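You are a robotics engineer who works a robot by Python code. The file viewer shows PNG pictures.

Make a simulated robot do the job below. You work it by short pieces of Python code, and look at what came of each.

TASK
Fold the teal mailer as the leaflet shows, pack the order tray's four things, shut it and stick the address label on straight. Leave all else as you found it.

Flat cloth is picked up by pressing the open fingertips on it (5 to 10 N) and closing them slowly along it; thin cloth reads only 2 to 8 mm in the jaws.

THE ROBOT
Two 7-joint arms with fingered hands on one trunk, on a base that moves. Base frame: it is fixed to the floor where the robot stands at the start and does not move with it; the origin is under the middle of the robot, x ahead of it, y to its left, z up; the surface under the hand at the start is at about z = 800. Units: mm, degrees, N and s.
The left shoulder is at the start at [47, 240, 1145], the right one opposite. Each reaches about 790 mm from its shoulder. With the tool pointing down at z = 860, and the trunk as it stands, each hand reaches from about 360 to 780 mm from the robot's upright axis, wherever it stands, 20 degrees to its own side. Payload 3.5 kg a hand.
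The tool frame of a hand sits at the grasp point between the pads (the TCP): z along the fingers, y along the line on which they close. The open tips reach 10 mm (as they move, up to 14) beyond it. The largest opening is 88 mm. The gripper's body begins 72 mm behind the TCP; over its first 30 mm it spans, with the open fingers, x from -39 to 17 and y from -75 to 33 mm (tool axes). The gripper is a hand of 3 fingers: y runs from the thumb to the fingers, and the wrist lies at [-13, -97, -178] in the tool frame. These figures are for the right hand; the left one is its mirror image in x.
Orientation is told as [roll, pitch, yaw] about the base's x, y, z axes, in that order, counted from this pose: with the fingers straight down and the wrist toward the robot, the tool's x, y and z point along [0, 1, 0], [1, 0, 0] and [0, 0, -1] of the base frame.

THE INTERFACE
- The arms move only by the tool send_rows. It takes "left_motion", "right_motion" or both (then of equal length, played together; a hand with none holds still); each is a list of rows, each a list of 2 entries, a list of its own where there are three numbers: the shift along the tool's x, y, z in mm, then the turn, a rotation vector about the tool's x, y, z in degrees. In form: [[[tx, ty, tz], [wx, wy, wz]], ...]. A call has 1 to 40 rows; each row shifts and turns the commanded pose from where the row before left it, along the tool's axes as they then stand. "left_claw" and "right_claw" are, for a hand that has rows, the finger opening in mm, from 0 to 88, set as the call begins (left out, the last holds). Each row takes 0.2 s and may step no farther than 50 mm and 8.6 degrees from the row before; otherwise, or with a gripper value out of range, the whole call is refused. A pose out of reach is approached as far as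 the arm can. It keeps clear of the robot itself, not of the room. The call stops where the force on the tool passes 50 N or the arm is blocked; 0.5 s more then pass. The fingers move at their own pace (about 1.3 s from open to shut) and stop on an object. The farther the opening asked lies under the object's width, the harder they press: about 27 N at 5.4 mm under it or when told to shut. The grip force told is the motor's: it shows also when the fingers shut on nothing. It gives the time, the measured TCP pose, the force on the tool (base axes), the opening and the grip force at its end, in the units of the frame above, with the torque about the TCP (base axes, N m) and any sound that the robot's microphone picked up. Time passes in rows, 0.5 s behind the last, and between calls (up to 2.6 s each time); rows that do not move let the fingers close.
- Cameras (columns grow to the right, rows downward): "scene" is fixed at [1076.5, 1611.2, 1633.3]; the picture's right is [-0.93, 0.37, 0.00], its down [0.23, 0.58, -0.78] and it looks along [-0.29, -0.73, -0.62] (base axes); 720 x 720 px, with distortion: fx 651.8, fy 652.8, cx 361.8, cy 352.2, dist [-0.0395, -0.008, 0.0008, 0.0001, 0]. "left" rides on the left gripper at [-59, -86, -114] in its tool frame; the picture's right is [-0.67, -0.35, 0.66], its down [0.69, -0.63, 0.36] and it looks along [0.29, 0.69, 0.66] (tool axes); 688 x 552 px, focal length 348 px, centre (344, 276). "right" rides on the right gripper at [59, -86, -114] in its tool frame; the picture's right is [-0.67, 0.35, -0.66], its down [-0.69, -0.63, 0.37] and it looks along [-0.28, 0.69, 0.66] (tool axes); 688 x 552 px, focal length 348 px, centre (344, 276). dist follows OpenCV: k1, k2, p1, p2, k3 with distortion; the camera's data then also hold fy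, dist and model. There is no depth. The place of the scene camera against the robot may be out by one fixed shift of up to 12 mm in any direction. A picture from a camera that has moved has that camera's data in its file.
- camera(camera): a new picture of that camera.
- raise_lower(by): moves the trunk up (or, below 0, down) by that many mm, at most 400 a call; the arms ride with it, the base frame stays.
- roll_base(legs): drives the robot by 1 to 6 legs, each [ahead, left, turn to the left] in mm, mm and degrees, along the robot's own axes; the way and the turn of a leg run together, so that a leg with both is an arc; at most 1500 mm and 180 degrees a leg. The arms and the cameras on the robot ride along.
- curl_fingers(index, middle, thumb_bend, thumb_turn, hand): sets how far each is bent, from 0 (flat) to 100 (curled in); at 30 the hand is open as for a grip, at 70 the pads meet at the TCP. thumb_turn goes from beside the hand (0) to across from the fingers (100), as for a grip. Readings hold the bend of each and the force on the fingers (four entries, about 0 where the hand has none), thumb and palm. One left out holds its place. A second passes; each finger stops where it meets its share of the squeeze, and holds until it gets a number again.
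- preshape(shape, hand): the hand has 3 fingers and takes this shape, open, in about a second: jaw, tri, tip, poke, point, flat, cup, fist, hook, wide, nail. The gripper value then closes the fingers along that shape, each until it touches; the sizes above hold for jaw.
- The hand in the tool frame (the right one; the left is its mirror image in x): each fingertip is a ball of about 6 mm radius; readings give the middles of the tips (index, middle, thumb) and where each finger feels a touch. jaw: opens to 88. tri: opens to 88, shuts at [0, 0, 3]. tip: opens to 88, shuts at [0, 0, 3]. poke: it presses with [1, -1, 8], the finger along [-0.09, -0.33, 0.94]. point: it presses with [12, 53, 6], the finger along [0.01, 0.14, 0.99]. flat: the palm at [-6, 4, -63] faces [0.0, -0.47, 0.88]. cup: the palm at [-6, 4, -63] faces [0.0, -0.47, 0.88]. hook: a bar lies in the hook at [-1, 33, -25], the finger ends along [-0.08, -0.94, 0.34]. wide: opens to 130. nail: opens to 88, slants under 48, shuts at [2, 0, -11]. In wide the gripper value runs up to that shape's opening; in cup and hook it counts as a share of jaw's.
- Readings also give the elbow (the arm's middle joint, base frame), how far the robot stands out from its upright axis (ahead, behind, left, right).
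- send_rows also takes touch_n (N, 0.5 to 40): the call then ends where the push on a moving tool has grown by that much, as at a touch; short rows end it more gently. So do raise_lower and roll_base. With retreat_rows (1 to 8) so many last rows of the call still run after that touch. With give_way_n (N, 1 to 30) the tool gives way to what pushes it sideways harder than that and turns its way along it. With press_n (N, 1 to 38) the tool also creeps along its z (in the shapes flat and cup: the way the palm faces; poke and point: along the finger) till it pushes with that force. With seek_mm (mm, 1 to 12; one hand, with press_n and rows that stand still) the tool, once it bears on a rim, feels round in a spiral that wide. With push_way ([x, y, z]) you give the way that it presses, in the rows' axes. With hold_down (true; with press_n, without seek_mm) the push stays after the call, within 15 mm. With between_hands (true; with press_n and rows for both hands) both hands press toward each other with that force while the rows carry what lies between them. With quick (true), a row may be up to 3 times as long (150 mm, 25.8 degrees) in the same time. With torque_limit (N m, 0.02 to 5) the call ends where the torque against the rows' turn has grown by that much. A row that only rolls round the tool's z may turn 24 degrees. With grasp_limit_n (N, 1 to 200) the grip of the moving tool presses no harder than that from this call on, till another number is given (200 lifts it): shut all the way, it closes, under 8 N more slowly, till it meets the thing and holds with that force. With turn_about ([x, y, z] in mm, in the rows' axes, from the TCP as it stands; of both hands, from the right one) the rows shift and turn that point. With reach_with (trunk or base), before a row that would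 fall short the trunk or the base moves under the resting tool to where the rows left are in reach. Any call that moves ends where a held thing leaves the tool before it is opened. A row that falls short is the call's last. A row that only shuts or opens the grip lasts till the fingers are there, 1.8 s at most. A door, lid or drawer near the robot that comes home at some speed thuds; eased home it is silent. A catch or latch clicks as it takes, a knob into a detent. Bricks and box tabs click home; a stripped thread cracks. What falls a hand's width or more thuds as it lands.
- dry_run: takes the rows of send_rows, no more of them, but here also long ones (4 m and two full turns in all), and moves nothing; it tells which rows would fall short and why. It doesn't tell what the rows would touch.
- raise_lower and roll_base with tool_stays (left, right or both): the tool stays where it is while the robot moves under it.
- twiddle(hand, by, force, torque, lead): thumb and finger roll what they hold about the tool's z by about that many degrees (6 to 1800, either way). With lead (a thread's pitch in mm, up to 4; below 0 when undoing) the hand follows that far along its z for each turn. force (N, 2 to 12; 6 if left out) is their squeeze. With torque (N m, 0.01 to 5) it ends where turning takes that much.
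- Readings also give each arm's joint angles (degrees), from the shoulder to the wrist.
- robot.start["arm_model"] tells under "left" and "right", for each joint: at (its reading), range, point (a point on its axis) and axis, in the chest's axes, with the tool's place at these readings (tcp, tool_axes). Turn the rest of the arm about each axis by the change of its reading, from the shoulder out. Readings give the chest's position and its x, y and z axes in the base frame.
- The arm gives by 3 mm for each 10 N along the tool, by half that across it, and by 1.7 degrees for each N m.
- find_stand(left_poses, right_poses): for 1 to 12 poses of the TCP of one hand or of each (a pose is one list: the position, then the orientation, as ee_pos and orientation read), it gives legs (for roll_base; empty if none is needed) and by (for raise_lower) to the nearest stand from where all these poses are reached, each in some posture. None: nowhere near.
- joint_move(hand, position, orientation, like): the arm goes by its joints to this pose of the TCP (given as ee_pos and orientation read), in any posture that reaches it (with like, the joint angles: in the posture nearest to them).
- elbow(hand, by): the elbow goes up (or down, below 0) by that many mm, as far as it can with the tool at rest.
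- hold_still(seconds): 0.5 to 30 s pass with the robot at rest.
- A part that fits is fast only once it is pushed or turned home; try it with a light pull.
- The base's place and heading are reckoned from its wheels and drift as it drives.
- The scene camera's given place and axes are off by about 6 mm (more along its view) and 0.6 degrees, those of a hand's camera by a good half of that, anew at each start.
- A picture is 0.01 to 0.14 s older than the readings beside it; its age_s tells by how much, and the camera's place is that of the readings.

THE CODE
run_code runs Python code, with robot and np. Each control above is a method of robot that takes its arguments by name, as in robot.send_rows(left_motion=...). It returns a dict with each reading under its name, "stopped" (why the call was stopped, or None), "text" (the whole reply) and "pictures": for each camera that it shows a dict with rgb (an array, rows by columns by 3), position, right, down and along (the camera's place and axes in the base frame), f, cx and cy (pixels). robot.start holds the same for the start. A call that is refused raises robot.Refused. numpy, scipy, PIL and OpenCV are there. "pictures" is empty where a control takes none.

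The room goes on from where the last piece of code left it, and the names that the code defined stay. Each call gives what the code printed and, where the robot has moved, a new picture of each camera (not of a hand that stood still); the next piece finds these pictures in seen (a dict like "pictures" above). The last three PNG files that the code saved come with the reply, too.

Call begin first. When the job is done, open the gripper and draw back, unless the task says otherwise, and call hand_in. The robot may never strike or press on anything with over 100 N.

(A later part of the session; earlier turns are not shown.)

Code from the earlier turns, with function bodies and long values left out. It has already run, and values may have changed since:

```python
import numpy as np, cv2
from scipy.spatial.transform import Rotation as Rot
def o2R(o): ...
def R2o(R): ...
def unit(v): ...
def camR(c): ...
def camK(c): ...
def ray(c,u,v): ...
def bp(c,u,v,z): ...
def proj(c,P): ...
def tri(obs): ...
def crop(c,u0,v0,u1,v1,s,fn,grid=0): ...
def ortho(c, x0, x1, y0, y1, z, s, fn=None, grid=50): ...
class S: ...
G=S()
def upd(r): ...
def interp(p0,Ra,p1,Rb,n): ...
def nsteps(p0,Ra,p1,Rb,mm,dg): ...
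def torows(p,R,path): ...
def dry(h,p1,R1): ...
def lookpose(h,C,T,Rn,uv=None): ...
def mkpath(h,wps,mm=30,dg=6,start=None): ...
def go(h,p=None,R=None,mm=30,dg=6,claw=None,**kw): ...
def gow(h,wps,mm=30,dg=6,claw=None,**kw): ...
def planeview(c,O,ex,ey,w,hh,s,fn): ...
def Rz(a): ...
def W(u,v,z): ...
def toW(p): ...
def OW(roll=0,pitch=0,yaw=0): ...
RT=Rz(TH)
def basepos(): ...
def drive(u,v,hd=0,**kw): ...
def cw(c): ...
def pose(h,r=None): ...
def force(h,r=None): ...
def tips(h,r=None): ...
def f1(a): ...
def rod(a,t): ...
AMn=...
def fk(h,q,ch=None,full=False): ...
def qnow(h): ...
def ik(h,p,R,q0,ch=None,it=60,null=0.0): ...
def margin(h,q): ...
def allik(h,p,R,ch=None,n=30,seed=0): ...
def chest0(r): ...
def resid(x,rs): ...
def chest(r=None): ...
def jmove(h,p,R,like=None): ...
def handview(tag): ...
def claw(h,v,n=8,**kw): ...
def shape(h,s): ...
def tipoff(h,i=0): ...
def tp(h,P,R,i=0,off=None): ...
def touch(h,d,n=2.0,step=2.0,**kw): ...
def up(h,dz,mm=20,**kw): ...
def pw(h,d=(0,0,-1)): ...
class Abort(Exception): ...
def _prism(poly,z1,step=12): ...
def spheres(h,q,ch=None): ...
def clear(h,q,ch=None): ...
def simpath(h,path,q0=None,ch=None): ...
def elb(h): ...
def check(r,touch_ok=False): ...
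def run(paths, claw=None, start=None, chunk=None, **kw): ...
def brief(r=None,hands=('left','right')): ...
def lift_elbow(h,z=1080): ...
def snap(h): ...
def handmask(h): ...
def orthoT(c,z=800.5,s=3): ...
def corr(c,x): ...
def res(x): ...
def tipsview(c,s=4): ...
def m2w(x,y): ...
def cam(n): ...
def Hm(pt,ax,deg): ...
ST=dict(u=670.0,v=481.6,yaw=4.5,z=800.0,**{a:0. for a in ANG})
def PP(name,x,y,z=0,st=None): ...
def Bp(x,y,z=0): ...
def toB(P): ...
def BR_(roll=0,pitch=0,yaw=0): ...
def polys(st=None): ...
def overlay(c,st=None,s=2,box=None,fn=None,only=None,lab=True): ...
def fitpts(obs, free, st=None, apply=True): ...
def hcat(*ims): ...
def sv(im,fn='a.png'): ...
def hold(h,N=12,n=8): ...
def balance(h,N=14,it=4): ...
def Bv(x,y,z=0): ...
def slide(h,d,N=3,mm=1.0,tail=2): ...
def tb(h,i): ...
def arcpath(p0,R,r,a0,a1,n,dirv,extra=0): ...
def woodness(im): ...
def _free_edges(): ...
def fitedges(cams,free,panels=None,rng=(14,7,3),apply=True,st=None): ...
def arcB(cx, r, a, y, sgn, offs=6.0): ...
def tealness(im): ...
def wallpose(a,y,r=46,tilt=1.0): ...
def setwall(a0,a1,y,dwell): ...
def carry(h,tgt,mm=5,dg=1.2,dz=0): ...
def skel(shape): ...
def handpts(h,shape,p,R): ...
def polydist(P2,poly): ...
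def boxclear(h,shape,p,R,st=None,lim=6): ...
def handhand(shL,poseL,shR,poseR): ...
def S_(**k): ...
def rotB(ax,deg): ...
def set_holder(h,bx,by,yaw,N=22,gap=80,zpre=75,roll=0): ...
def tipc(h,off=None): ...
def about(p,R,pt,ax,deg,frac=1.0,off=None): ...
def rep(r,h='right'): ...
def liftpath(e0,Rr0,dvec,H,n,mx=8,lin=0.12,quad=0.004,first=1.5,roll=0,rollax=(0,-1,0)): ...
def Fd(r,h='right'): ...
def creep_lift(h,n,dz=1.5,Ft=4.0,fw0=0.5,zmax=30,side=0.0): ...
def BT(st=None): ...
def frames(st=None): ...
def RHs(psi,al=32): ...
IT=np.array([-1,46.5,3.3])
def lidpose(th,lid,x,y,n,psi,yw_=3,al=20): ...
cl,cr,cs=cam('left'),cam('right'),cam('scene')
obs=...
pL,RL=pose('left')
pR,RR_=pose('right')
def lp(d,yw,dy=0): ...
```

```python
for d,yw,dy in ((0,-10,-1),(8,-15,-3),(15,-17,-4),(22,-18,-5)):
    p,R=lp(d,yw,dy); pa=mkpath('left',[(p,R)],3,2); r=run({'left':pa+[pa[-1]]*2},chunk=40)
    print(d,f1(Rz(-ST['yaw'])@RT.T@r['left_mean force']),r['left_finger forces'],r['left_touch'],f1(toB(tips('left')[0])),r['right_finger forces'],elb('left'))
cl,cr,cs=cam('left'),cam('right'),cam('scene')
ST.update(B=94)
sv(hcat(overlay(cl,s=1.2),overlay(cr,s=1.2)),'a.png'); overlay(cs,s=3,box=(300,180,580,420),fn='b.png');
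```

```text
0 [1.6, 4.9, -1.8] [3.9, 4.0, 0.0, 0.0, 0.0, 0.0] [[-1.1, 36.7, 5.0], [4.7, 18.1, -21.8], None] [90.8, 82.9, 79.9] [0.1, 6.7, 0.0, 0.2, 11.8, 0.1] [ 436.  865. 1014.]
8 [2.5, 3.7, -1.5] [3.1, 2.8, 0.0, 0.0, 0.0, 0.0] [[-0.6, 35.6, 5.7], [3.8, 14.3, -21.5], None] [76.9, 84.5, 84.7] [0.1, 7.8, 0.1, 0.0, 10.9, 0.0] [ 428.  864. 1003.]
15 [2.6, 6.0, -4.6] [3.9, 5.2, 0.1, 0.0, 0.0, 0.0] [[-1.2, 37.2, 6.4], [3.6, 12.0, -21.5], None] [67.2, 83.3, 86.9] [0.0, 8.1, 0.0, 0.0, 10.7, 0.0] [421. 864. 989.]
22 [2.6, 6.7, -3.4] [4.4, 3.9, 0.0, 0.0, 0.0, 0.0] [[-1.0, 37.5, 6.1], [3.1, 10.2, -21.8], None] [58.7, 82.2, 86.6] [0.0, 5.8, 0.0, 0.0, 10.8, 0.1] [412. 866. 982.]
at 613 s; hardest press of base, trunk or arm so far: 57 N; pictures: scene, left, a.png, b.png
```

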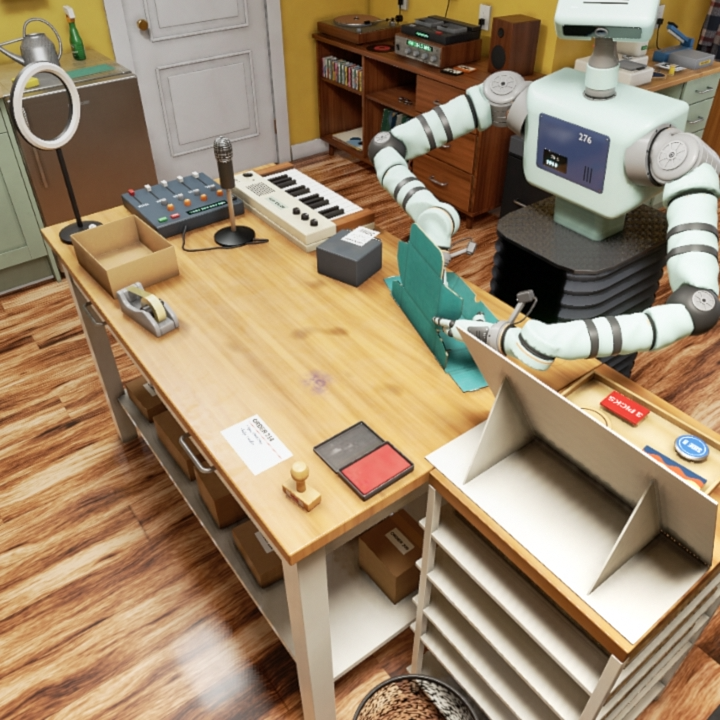

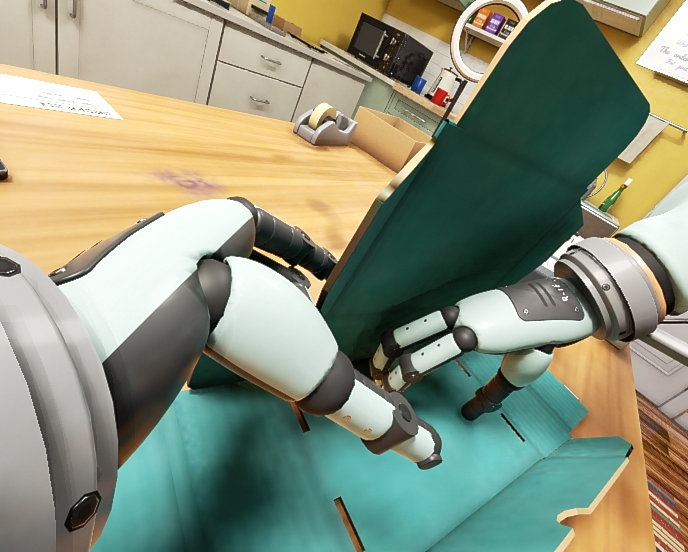

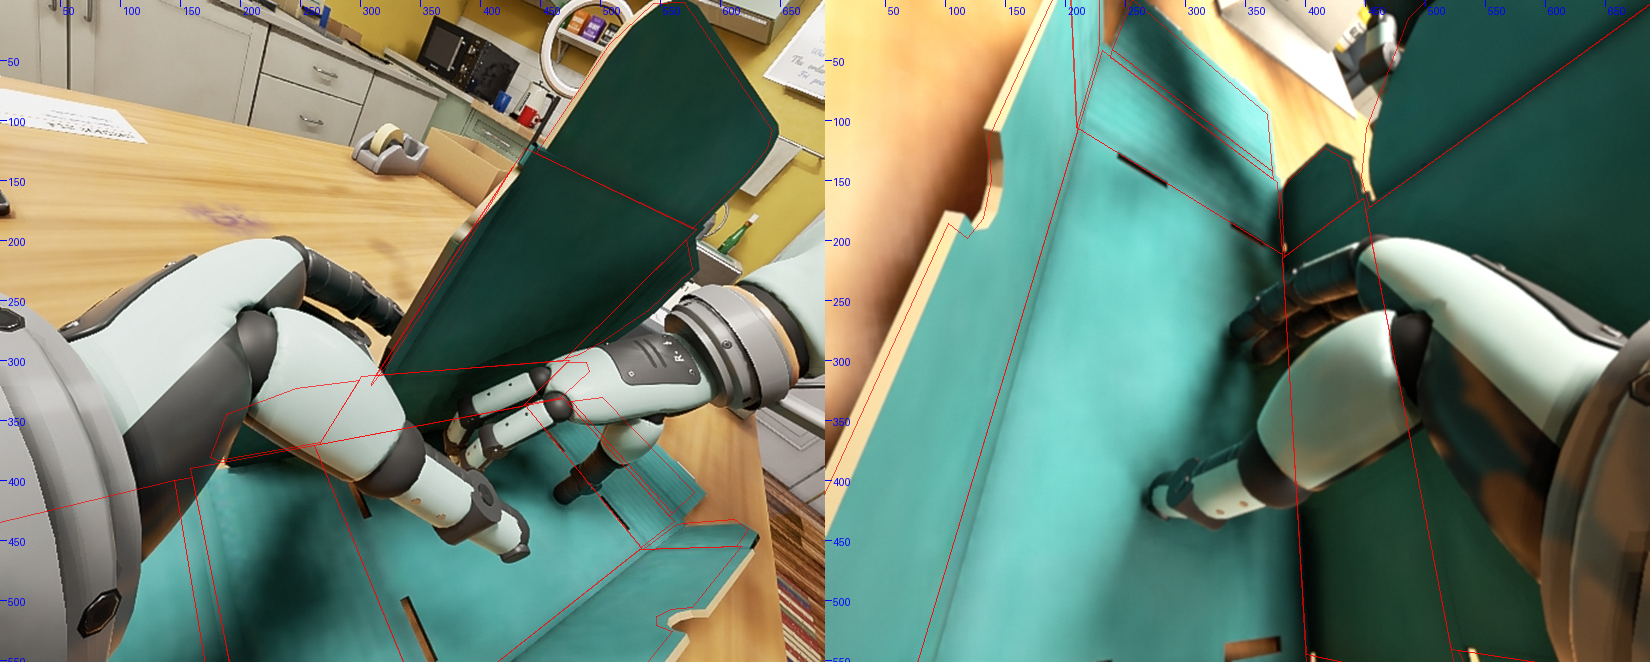

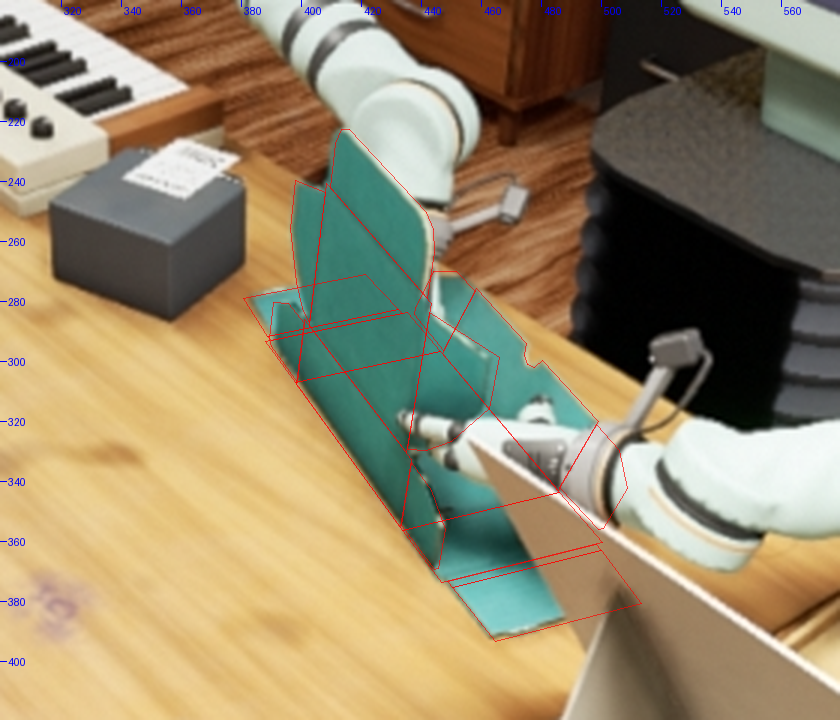

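```python
ST.update(B=94,lid=0)
pR,RR_=pose('right'); T=tips('right'); ax=unit(T[0]-T[2]); c0=(T[0]+T[2])/2
def leanR(deg):
    Q=Rot.from_rotvec(np.radians(deg)*ax).as_matrix(); return c0+Q@(pR-c0),Q@RR_
for deg in (-22,22):
    p,R=leanR(deg); print(deg,f1(toB(p-R[:,2]*100)),boxclear('right','jaw61',p,R,S_(B=116,lid=3),lim=12),simpath('right',mkpath('right',[(p,R)],10,3)))
    pl,Rl=lp(44,-18,-5); print('  ',handhand('nail',(pl,Rl),'jaw61',(p,R)))
print(simpath('left',mkpath('left',[(pl,Rl)],10,3)),boxclear('left','nail',pl,Rl,S_(B=116),lim=8))
```

```text
-22 [-30.0, 3.4, 106.2] idxD-base:4i thD-base:4i midD-base:9i midP-B:8i midM-B:8i midD-B:12i midP-lid:6i flange-lid:7i midM-lid:7i palm-lid:8i wrist-tuck:-0i flange-tuck:7i idxD-table:6 {'clear': (70, 'palm', 'table'), 'err': 0.0, 'margin': 34, 'elbow_z': 1032, 'q': array([ 69.,  33., -81., 110.,  44., -86.,  75.])}
   idxD/midP:65
22 [40.0, -28.8, 104.2] midD-base:-2i thD-base:4i idxD-base:4i midM-base:11i midP-B:-6o midM-B:-5o idxP-B:-1i idxM-B:5i midD-B:7i thB-lid:-15o idxP-lid:-9i palm-lid:-7o flange-lid:-6o midP-lid:1o cam-lid:2i idxM-lid:5i midM-lid:6o cam-tuck:2i flange-dR:-8i palm-dR:0o cam-dR:5i wrist-dR:7o midD-table:-0 {'clear': (69, 'palm', 'table'), 'err': 0.0, 'margin': 39, 'elbow_z': 1046, 'q': array([ 67.,  44., -76.,  96.,  86., -41.,  36.])}
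   idxD/idxP:83
{'clear': (40, 'fore', 'tray'), 'err': 0.0, 'margin': 18, 'elbow_z': 959, 'q': array([ 34.,  47., -35.,  88., 146., -54.,   2.])} idxD-lid:7i midM-dL:-1o midD-dL:-0o idxD-dL:0o
at 613 s; hardest press of base, trunk or arm so far: 57 N; pictures: none, as the robot has not moved
```

```python
pa=[leanR(d) for d in np.linspace(0,-26,14)[1:]]
Rend=pa[-1][1]
r=run({'right':pa+[pa[-1]]*2},press_n=18,push_way=pw('right'),hold_down=True); brief(r,['right'])
r=hold('right',18,3); print(r['right_finger forces'])
```

```text
t=618.2
 R p=[630.2, 444.8, 812.7] o=[-26.2, -2.6, 45.6] F=[-2.3, 0.5, 19.0] gap=50.0 ff=[10.8, 0.0, 7.8, 0.1] tips=[[650.3, 469.0, 809.5], [662.3, 463.8, 815.6], [614.7, 421.1, 810.5]] elb=[ 498.  133. 1024.]
 left_mean force: [1.45, 0.71, -0.89]
 left_touch: [[-1.2, 37.0, 7.0], [3.9, 8.5, -21.5], None]
 right_mean force: [-1.31, 2.16, 17.41]
 right_still pressing with: 18
 right_touch: [[6.9, 33.7, 8.6], None, [-0.5, -31.5, 9.7]]
[11.3, 0.0, 0.0, 0.0, 7.1, 0.1]
at 619 s; hardest press of base, trunk or arm so far: 57 N; pictures: scene, right
```

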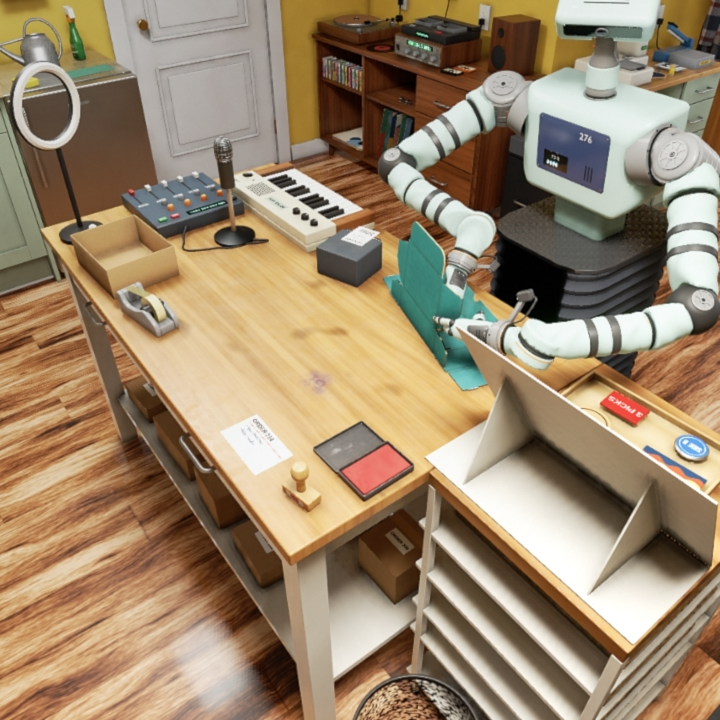

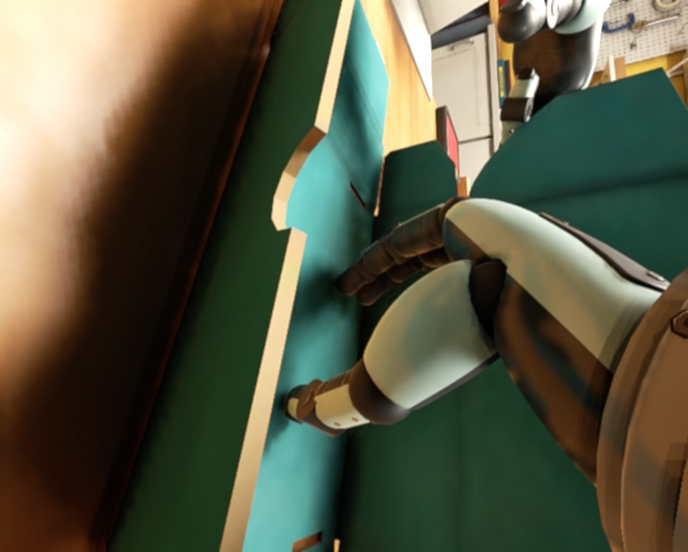

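```python
for d,yw,dy in ((30,-18,-5),(37,-18,-5),(43,-18,-5)):
    p,R=lp(d,yw,dy); pa=mkpath('left',[(p,R)],3,2); r=run({'left':pa+[pa[-1]]*2},chunk=40)
    print(d,f1(Rz(-ST['yaw'])@RT.T@r['left_mean force']),r['left_finger forces'],r['left_touch'],f1(toB(tips('left')[0])),r['right_finger forces'],elb('left'))
t_hold0=r['time']
cl,cr,cs=cam('left'),cam('right'),cam('scene')
ST.update(B=114)
sv(hcat(overlay(cl,s=1.4),overlay(cr,s=1.2)),'a.png'); overlay(cs,s=3,box=(300,180,580,420),fn='b.png');
```

```text
30 [1.5, 1.1, -0.7] [1.4, 0.5, 0.1, 0.0, 0.0, 0.0] [[-1.4, 37.3, 7.1], [3.8, 11.3, -20.8], None] [45.1, 81.0, 87.2] [10.9, 0.0, 0.1, 0.0, 7.0, 0.0] [399. 868. 974.]
37 [1.8, 2.0, -0.4] [2.1, 1.8, 0.0, 0.0, 0.1, 0.1] [[-1.3, 36.8, 7.2], [4.2, 9.9, -20.4], None] [33.3, 82.1, 83.4] [11.2, 0.0, 0.0, 0.1, 7.0, 0.0] [386. 872. 966.]
43 [2.3, 4.1, -1.0] [3.2, 3.0, 0.1, 0.0, 0.0, 0.0] [[-0.3, 38.6, 6.0], [4.5, 8.6, -21.1], None] [26.4, 81.9, 82.1] [11.6, 0.0, 0.0, 0.0, 6.7, 0.1] [379. 872. 959.]
at 627 s; hardest press of base, trunk or arm so far: 57 N; pictures: scene, left, a.png, b.png
```

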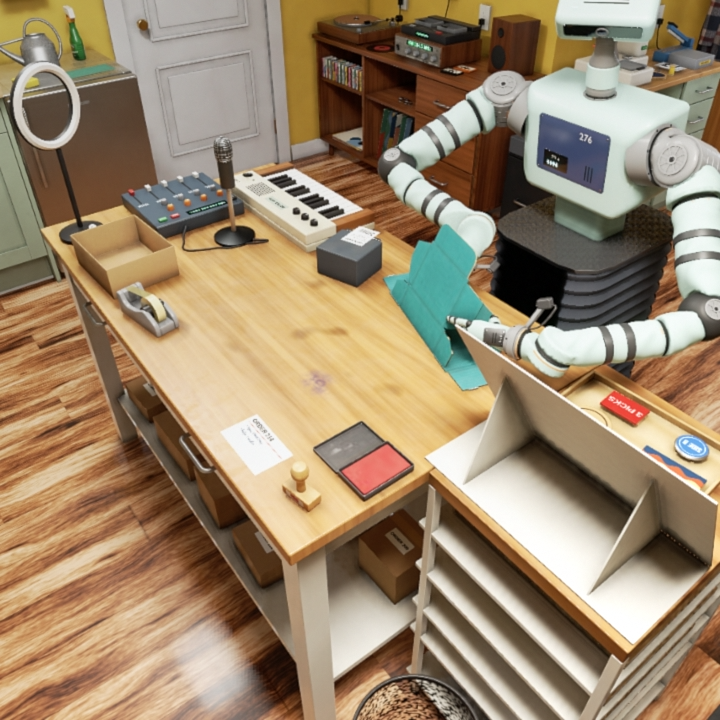

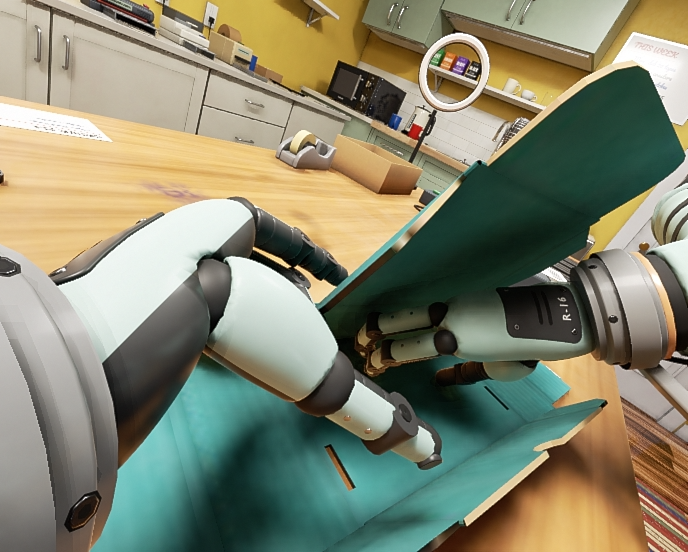

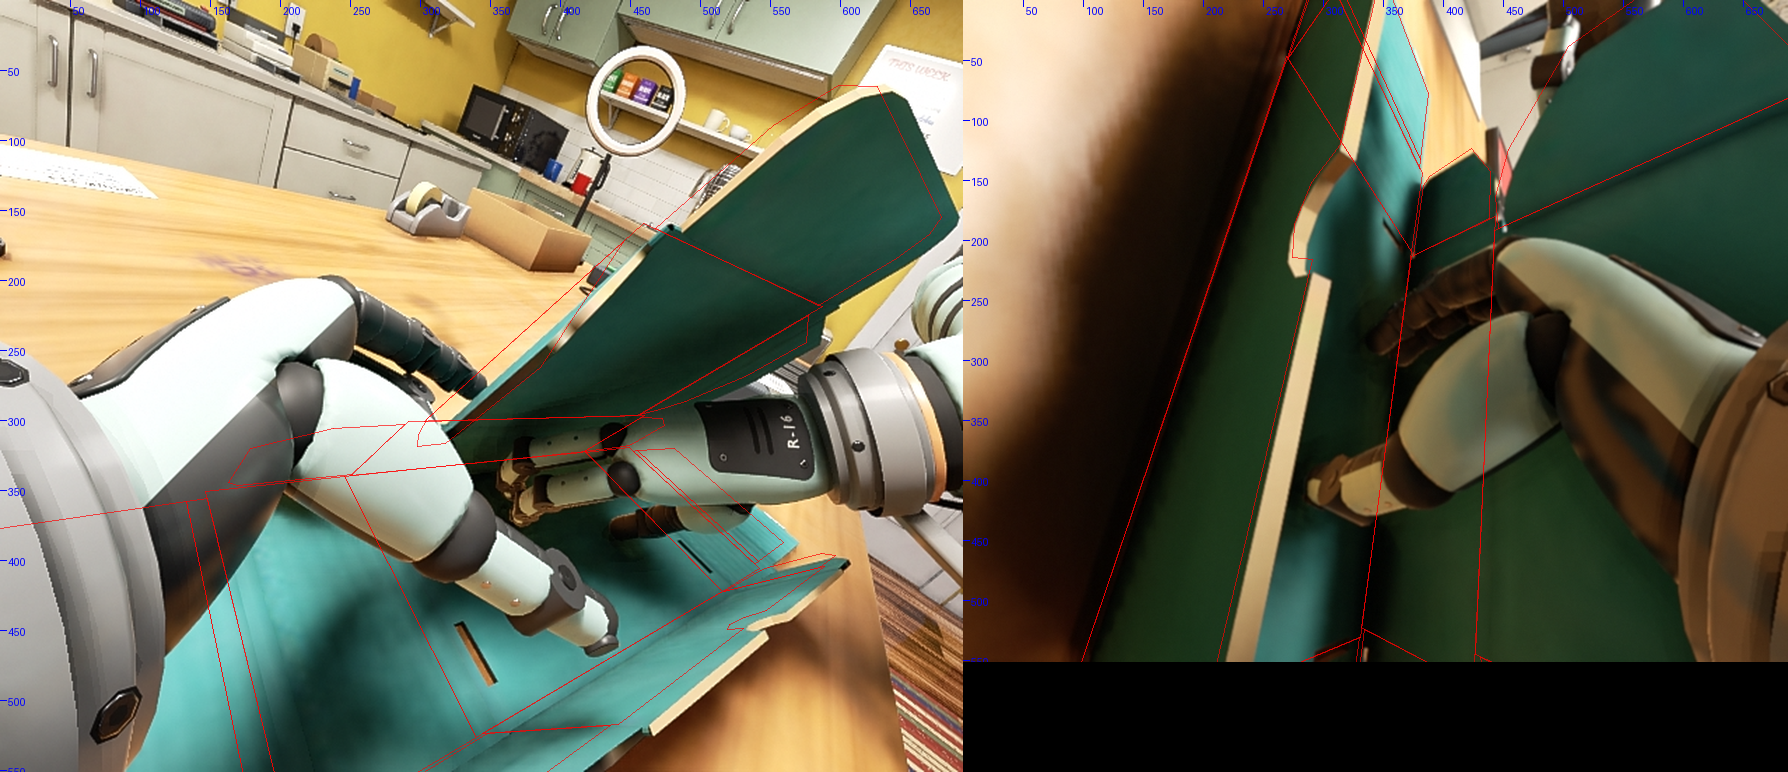

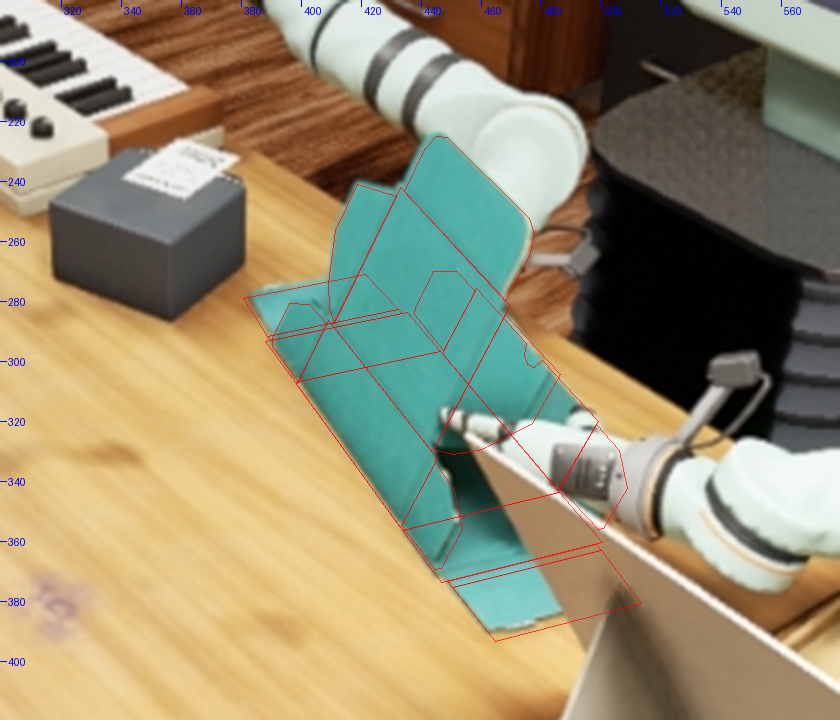

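```python
r=upd(robot.hold_still(seconds=5))
for d,yw,dy in ((30,-18,-4),(22,-18,-3),(16,-18,-2),(10,-18,0)):
    p,R=lp(d,yw,dy); pa=mkpath('left',[(p,R)],5,3); r=run({'left':pa+[pa[-1]]*2},chunk=40)
    print(d,f1(Rz(-ST['yaw'])@RT.T@r['left_mean force']),r['left_finger forces'],r['left_touch'],f1(toB(tips('left')[0])),r['right_finger forces'],elb('left'))
cl,cr,cs=cam('left'),cam('right'),cam('scene')
ST.update(B=90)
sv(hcat(overlay(cl,s=1.4),overlay(cr,s=1.2)),'a.png'); overlay(cs,s=3,box=(300,180,580,420),fn='b.png');
```

```text
30 [0.5, 1.6, -0.1] [0.5, 1.5, 0.0, 0.0, 0.0, 0.0] [[-0.5, 35.2, 7.6], [3.6, 5.9, -21.3], None] [42.5, 80.2, 87.4] [11.2, 0.0, 0.0, 0.0, 6.9, 0.0] [402. 871. 972.]
Traceback (most recent call last):
  File "code90", line 4, in <module>
    print(d,f1(Rz(-ST['yaw'])@RT.T@r['left_mean force']),r['left_finger forces'],r['left_touch'],f1(toB(tips('left')[0])),r['right_finger forces'],elb('left'))
                                                                                 ~^^^^^^^^^^^^^^
KeyError: 'left_touch'
at 638 s; hardest press of base, trunk or arm so far: 57 N; pictures: scene, left
```

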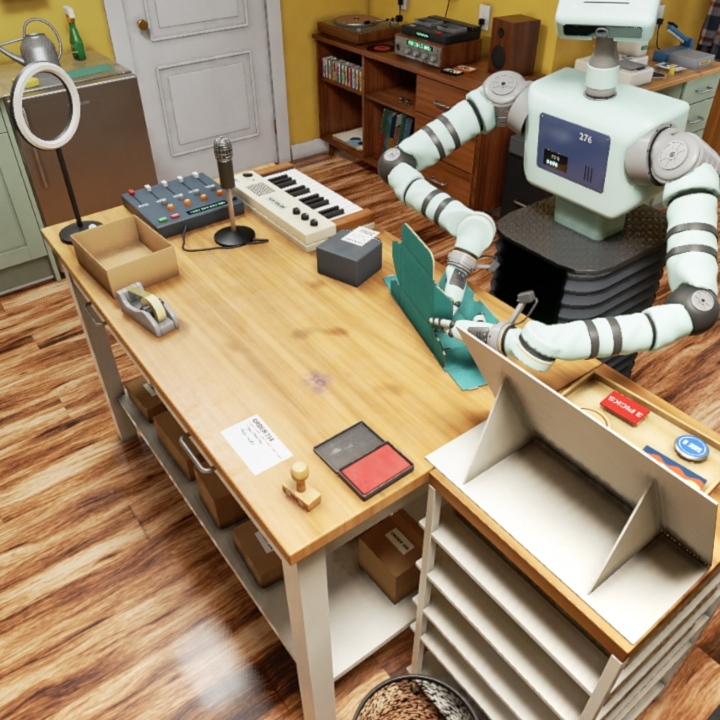

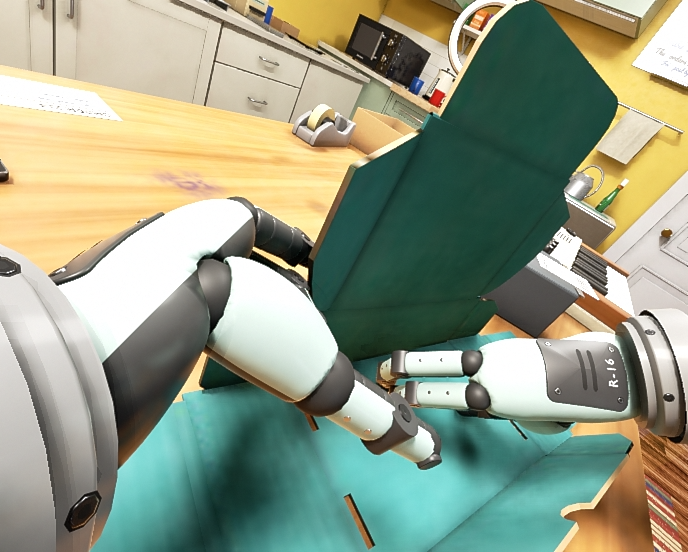

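```python
p,R=pose('left')
r=gow('left',[(p+Bv(12,5,0),R),(p+Bv(12,75,25),R)],mm=12); print(r['left_finger forces'],elb('left'))
lift_elbow('left',1040)
cl,cr,cs=cam('left'),cam('right'),cam('scene')
ST.update(B=89,dL=15)
fitedges([cl,cr],['u','v','yaw'],panels=['base','oL','iL','oR','iR'])
sv(hcat(overlay(cl,s=1.4),overlay(cr,s=1.2)),'a.png'); overlay(cs,s=3,box=(300,180,580,420),fn='b.png');
```

```text
[0.0, 0.0, 0.0, 0.0, 0.0, 0.1] [420. 856. 984.]
{'u': 622.3, 'v': 448.0, 'yaw': -16.8} n 79 med 2.01
at 641 s; hardest press of base, trunk or arm so far: 57 N; pictures: scene, left, a.png, b.png
```

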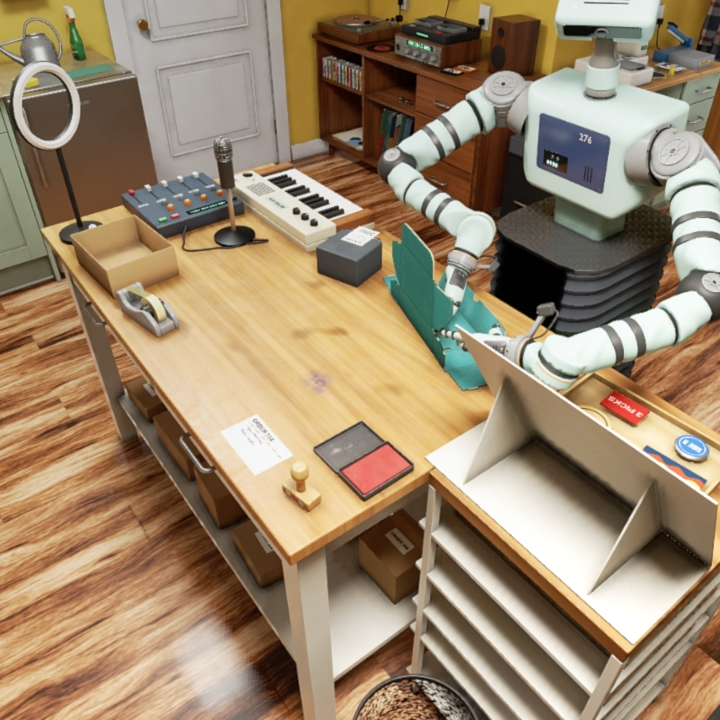

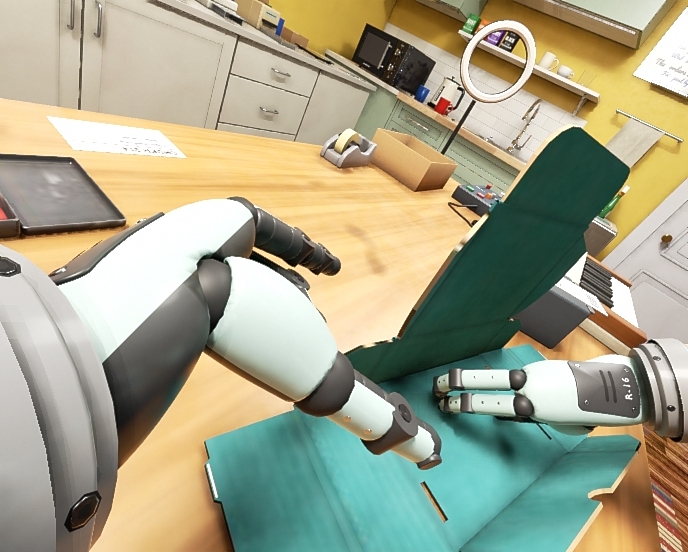

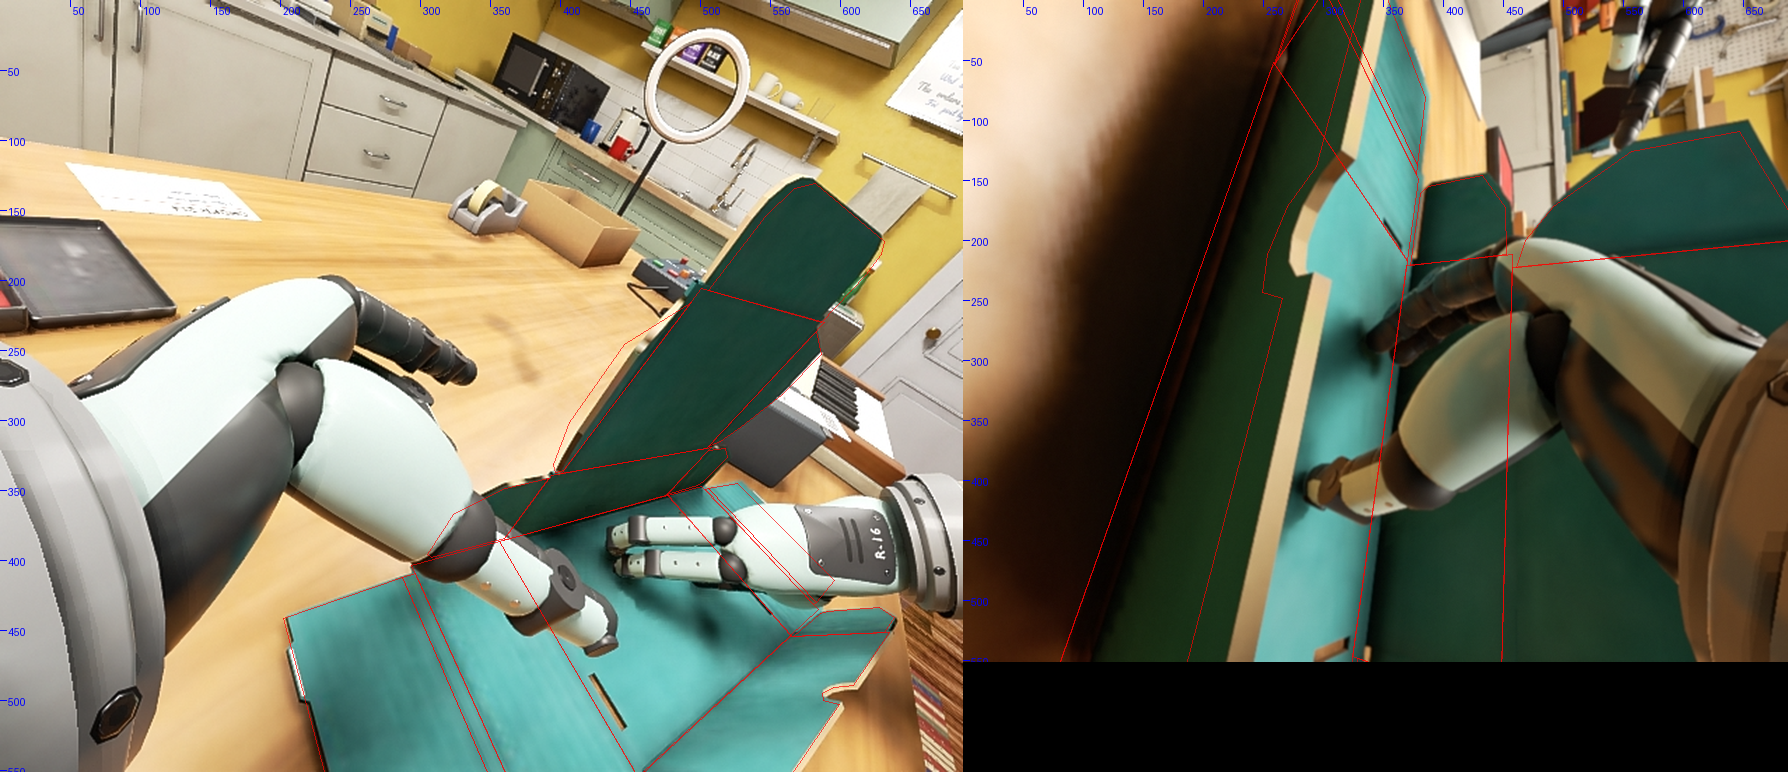

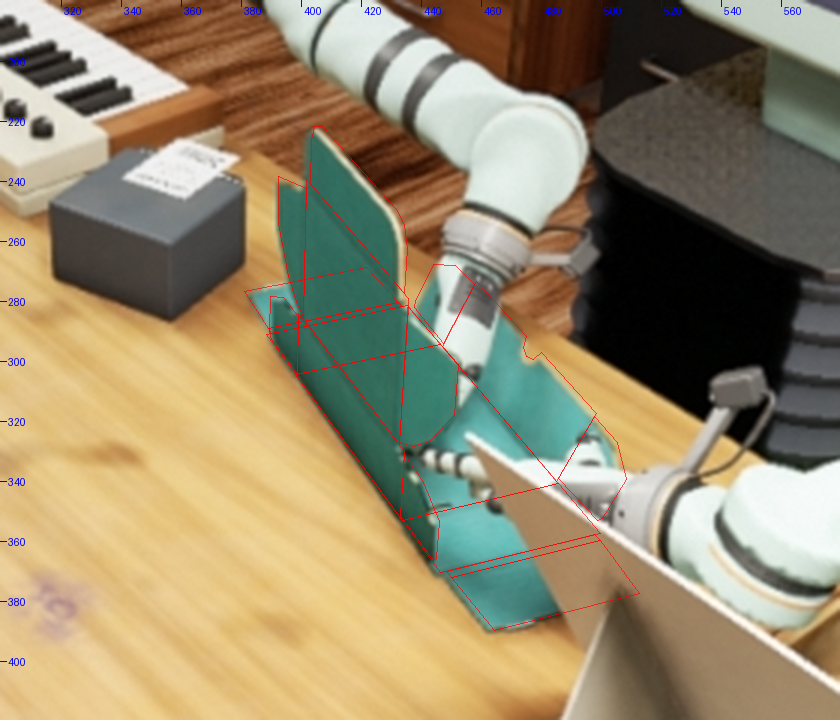

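```python
ST.update(dL=22)
def flappose(a,z=0,r=33,x=200):
    return PP('dL',x,82.7+r,0,S_(dL=a))+[0,0,z],BR_(0,0,a)
for a in (22,-25):
    p,R=flappose(a); print(f1(p),f1(R2o(R)),boxclear('left','jaw10',p,R,S_(dL=a),lim=12),handhand('jaw10',(p,R),'jaw50',pose('right')))
p0,R0_=pose('left'); p,R=flappose(22,60)
wps=[(p0+Bv(0,25,70),R0_),(p+Bv(0,40,0),BR_(-20,0,15)),(p,R)]
pa=mkpath('left',wps,25,5); print(simpath('left',pa)); print([boxclear('left','jaw88',*q,lim=12) for q in pa[::3]])
```

```text
[703.5, 541.8, 939.7] [0.0, 0.0, 5.2] idxM-dL:1o idxD-dL:1o midD-dL:4o thD-dL:5i midM-dL:9o thM-dL:10i idxP-dL:11o cam/wrist:74
[728.4, 533.6, 939.2] [0.0, 0.0, -41.8] idxM-dL:1o idxD-dL:1o midD-dL:4o thD-dL:5i midM-dL:9o thM-dL:10i idxP-dL:10o thD/midP:114
{'clear': (54, 'flange', 'leaflet'), 'err': 0.1, 'margin': 2, 'elbow_z': 1031, 'q': array([100.,  53., -83., 109.,  89., -92., 116.])}
['', '', '', '', '', '', '']
at 641 s; hardest press of base, trunk or arm so far: 57 N; pictures: none, as the robot has not moved
```

```python
print(AMn['left']['rg'].tolist(), qnow('left'))
def flappose(a,z=0,r=33,x=200,roll=-25,pitch=0):
    return PP('dL',x,82.7+r,0,S_(dL=a))+[0,0,z],BR_(roll,pitch,a)
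for roll,pitch in ((-15,0),(-25,0),(-35,0),(-25,-10)):
    p,R=flappose(22,60,roll=roll,pitch=pitch)
    wps=[(p0+Bv(0,25,70),R0_),(p+Bv(0,40,0),R),(p,R),flappose(22,roll=roll,pitch=pitch),flappose(-25,roll=roll,pitch=pitch)]
    pa=mkpath('left',wps,25,5); print(roll,pitch,simpath('left',pa))
```

```text
[[-66.0, 170.0], [-23.0, 147.0], [-147.0, 147.0], [2.0, 144.0], [-164.0, 164.0], [-164.0, 164.0], [-172.0, 172.0]] [ 50.6  53.4 -46.9  69.9 163.6 -66.5   5.9]
-15 0 {'clear': (54, 'flange', 'leaflet'), 'err': 0.1, 'margin': 2, 'elbow_z': 1031, 'q': array([ 83.,  55., -74.,  89., 110., -51.,  24.])}
-25 0 {'clear': (54, 'flange', 'leaflet'), 'err': 0.1, 'margin': 2, 'elbow_z': 1031, 'q': array([ 79.,  54., -71.,  83., 125., -53.,  15.])}
-35 0 {'clear': (54, 'flange', 'leaflet'), 'err': 0.1, 'margin': 2, 'elbow_z': 1031, 'q': array([ 76.,  52., -69.,  77., 139., -57.,   8.])}
-25 -10 {'clear': (54, 'flange', 'leaflet'), 'err': 0.2, 'margin': 2, 'elbow_z': 1031, 'q': array([ 79.,  59., -77.,  88., 129., -36.,   0.])}
at 641 s; hardest press of base, trunk or arm so far: 57 N; pictures: none, as the robot has not moved
```

```python
def flappose(a,z=0,r=33,x=200,roll=-20,pitch=0):
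    return PP('dL',x,82.7+r,0,S_(dL=a))+[0,0,z],BR_(roll,pitch,a)
p0,R0_=pose('left'); p,R=flappose(22,45)
gow('left',[(p0+Bv(0,25,70),R0_)],mm=25)
shape('left','jaw')
gow('left',[(p+Bv(0,40,10),R),(p+Bv(0,12,0),R)],mm=25,claw=44); brief(hands=['left'])
cl=cam('left'); overlay(cl,s=2,fn='a.png');
```

```text
t=646.8
 L p=[707.4, 551.8, 985.2] o=[-20.2, -0.3, 5.3] F=[-0.7, -0.4, -0.3] gap=43.2 ff=[0.0, 0.1, 0.0, 0.0] tips=[[735.8, 548.8, 984.2], [734.6, 562.8, 979.3], [679.6, 549.1, 983.1]] elb=[ 473.  876. 1143.]
 right_still pressing with: 18
 right_touch: [[5.8, 33.5, 9.4], None, [-0.9, -37.2, 8.5]]
at 647 s; hardest press of base, trunk or arm so far: 57 N; pictures: scene, left, a.png
```

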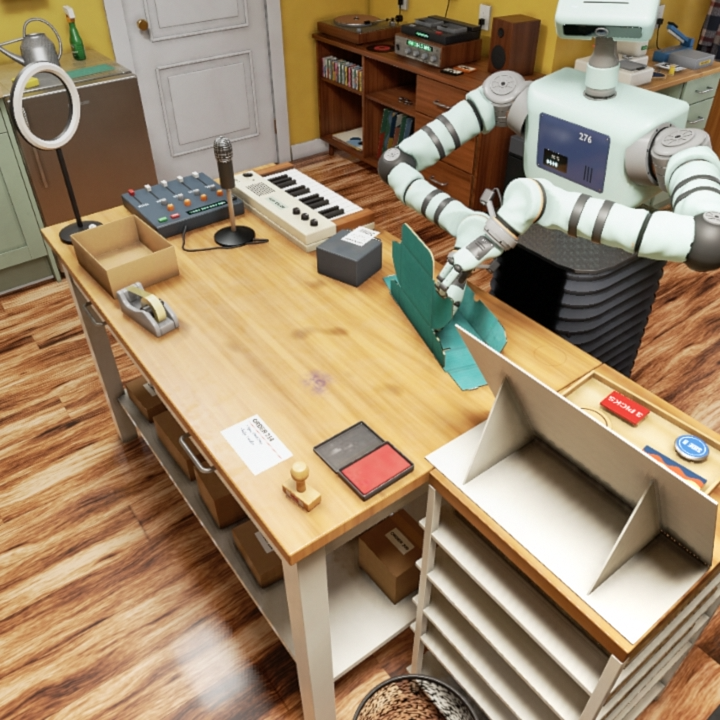

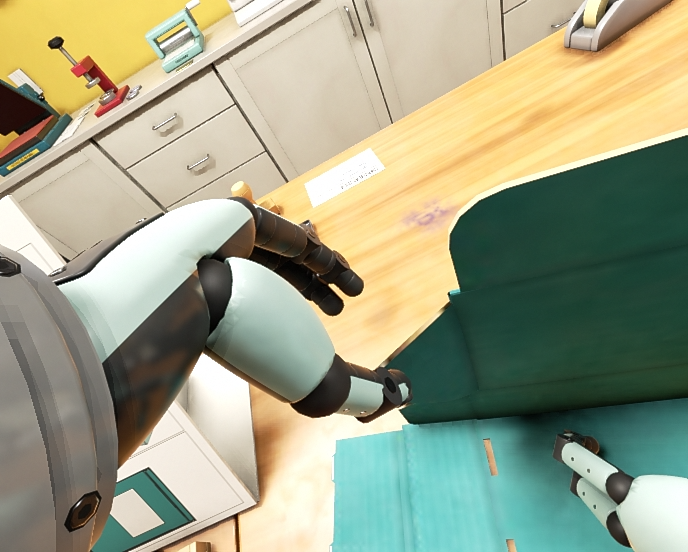

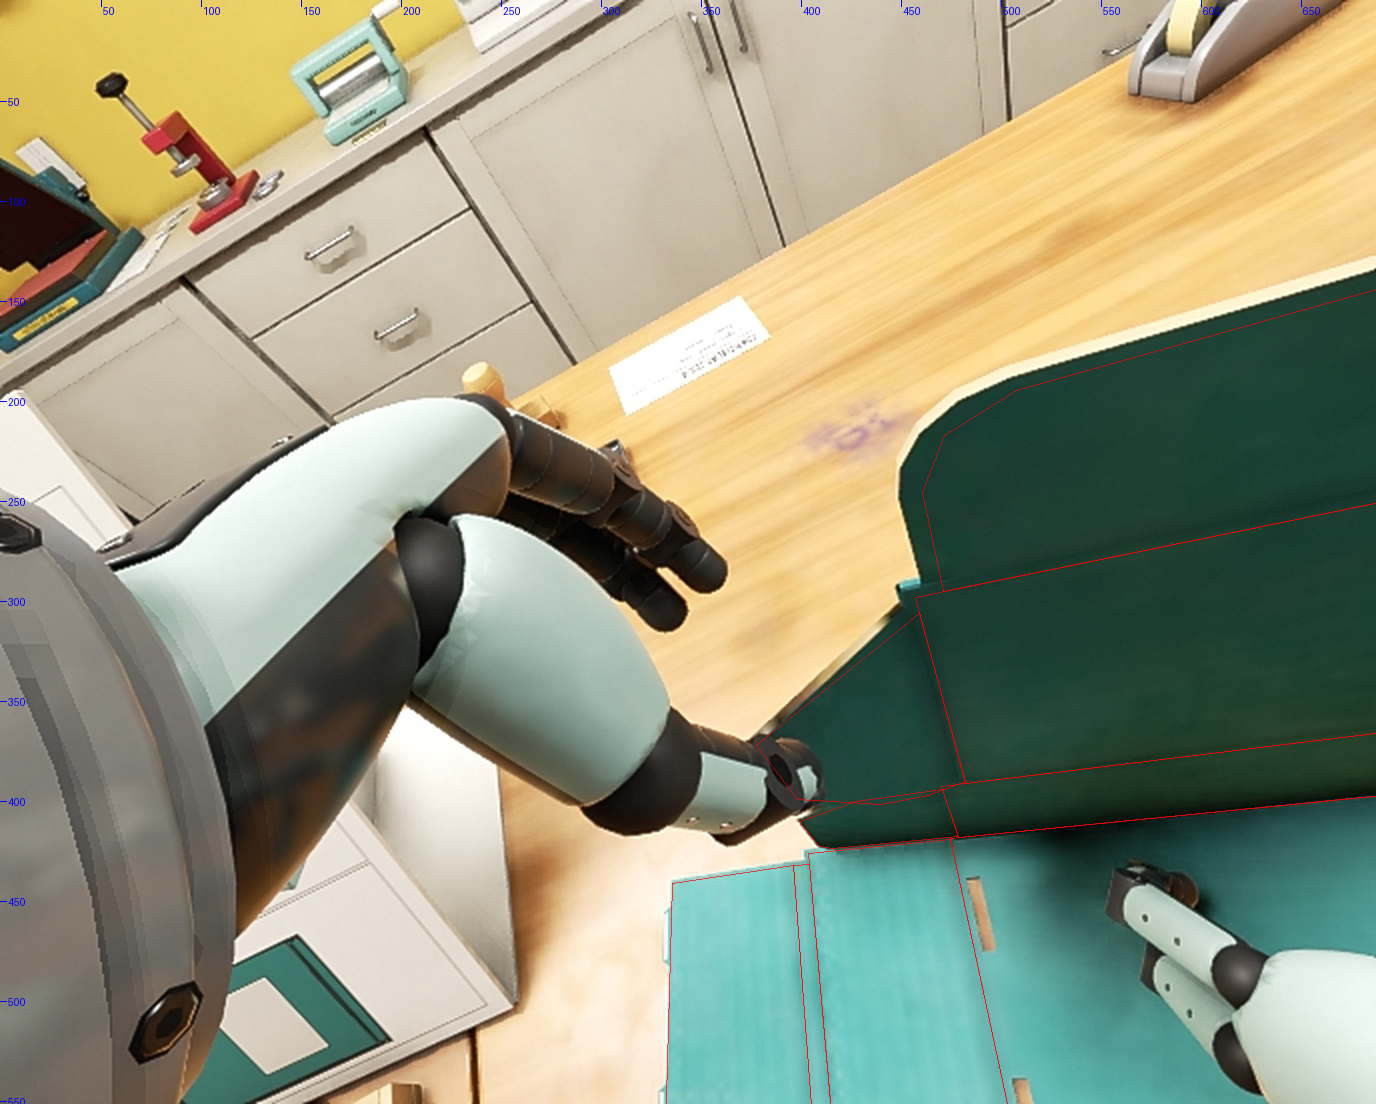

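```python
fitpts([(cl,'lid',232.5,82.7,449,295),(cl,'oL',60.3,153,402,425),(cl,'iL',53.3,216.7,335,441),(cl,'base',43.7,87.5,486,439),(cl,'base',19.1,87.5,494,474),(cl,'eBL',63,142,408,423)],['u','v','yaw','B'])
p,R=flappose(22,r=34,x=197)
go('left',p,R,mm=10,touch_n=3)
r=claw('left',0,8,grasp_limit_n=25); brief(r,['left'])
```

```text
{'u': 625.5, 'v': 449.0, 'yaw': -16.1, 'B': 88.7} res [ 1.1 -0.3 -1.5  0.5 -2.   0.4 -1.6 -0.6 -1.1  0.2  4.3 -0.1]
t=652.7
 L p=[704.9, 545.0, 936.0] o=[-20.1, 0.1, 5.8] F=[0.6, -0.6, 0.5] gap=0.0 ff=[16.1, 8.6, 24.5, 0.0] tips=[[707.8, 539.3, 934.6], [705.9, 554.6, 929.4], [696.9, 543.7, 935.1]] elb=[ 475.  868. 1112.]
 left_mean force: [0.21, -0.15, -0.09]
 left_touch: [[-5.4, -0.7, 2.9], [11.1, -2.8, 3.1], [0.1, -4.2, 2.2]]
 right_mean force: [-2.28, 0.59, 17.62]
 right_still pressing with: 18
 right_touch: [[5.6, 34.0, 9.1], None, [-1.0, -36.8, 9.2]]
at 653 s; hardest press of base, trunk or arm so far: 57 N; pictures: scene, left
```

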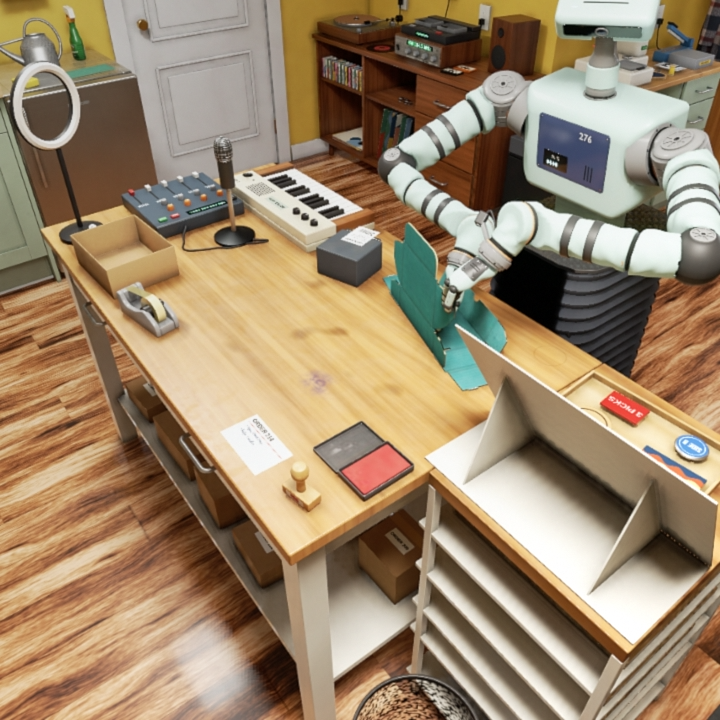

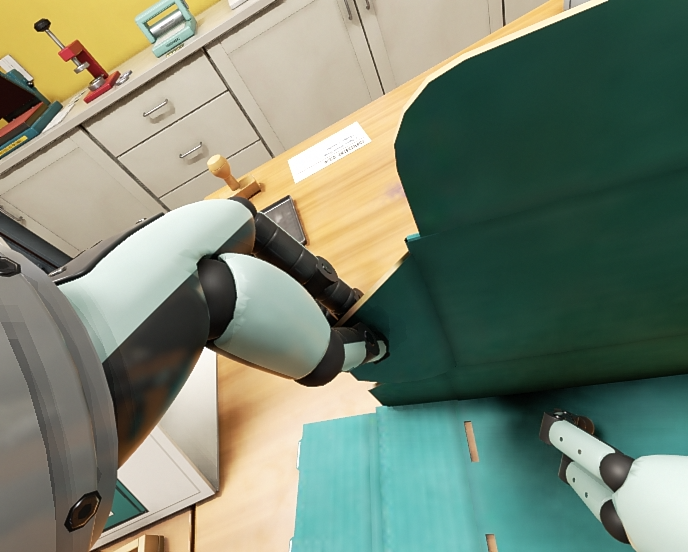

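```python
def fp(a):
    p,R=flappose(a,r=34,x=197); return p+R[:,1]*3,R
pa=[fp(a) for a in np.linspace(20,-27,14)]
r=run({'left':pa+[pa[-1]]*12},chunk=40); brief(r,['left'])
c1=cam('left')
pa=[fp(a) for a in np.linspace(-27,-3,6)]
r=run({'left':pa},chunk=40)
claw('left',44,5)
p,R=pose('left'); go('left',p+Bv(0,20,45),R,mm=15)
cl=cam('left'); ST.update(dL=0)
sv(hcat(overlay(c1,S_(dL=-27),s=1.3),overlay(cl,s=1.3)),'a.png')
```

```text
t=658.5
 L p=[734.8, 534.6, 936.9] o=[-20.2, 0.3, -42.8] F=[-0.1, -0.2, -0.9] gap=0.0 ff=[18.8, 7.0, 25.8, 0.0] tips=[[732.4, 528.6, 935.5], [741.3, 541.6, 929.6], [728.5, 539.8, 936.0]] elb=[ 493.  836. 1100.]
 left_mean force: [-0.28, 0.32, -0.02]
 left_touch: [[-5.7, -0.8, 3.1], [10.3, -3.1, 3.1], [0.1, -4.7, 1.8]]
 right_mean force: [-2.25, 0.06, 17.65]
 right_still pressing with: 18
 right_touch: [[6.9, 33.5, 8.8], None, [-1.1, -37.1, 9.5]]
at 664 s; hardest press of base, trunk or arm so far: 57 N; pictures: scene, left, a.png
```

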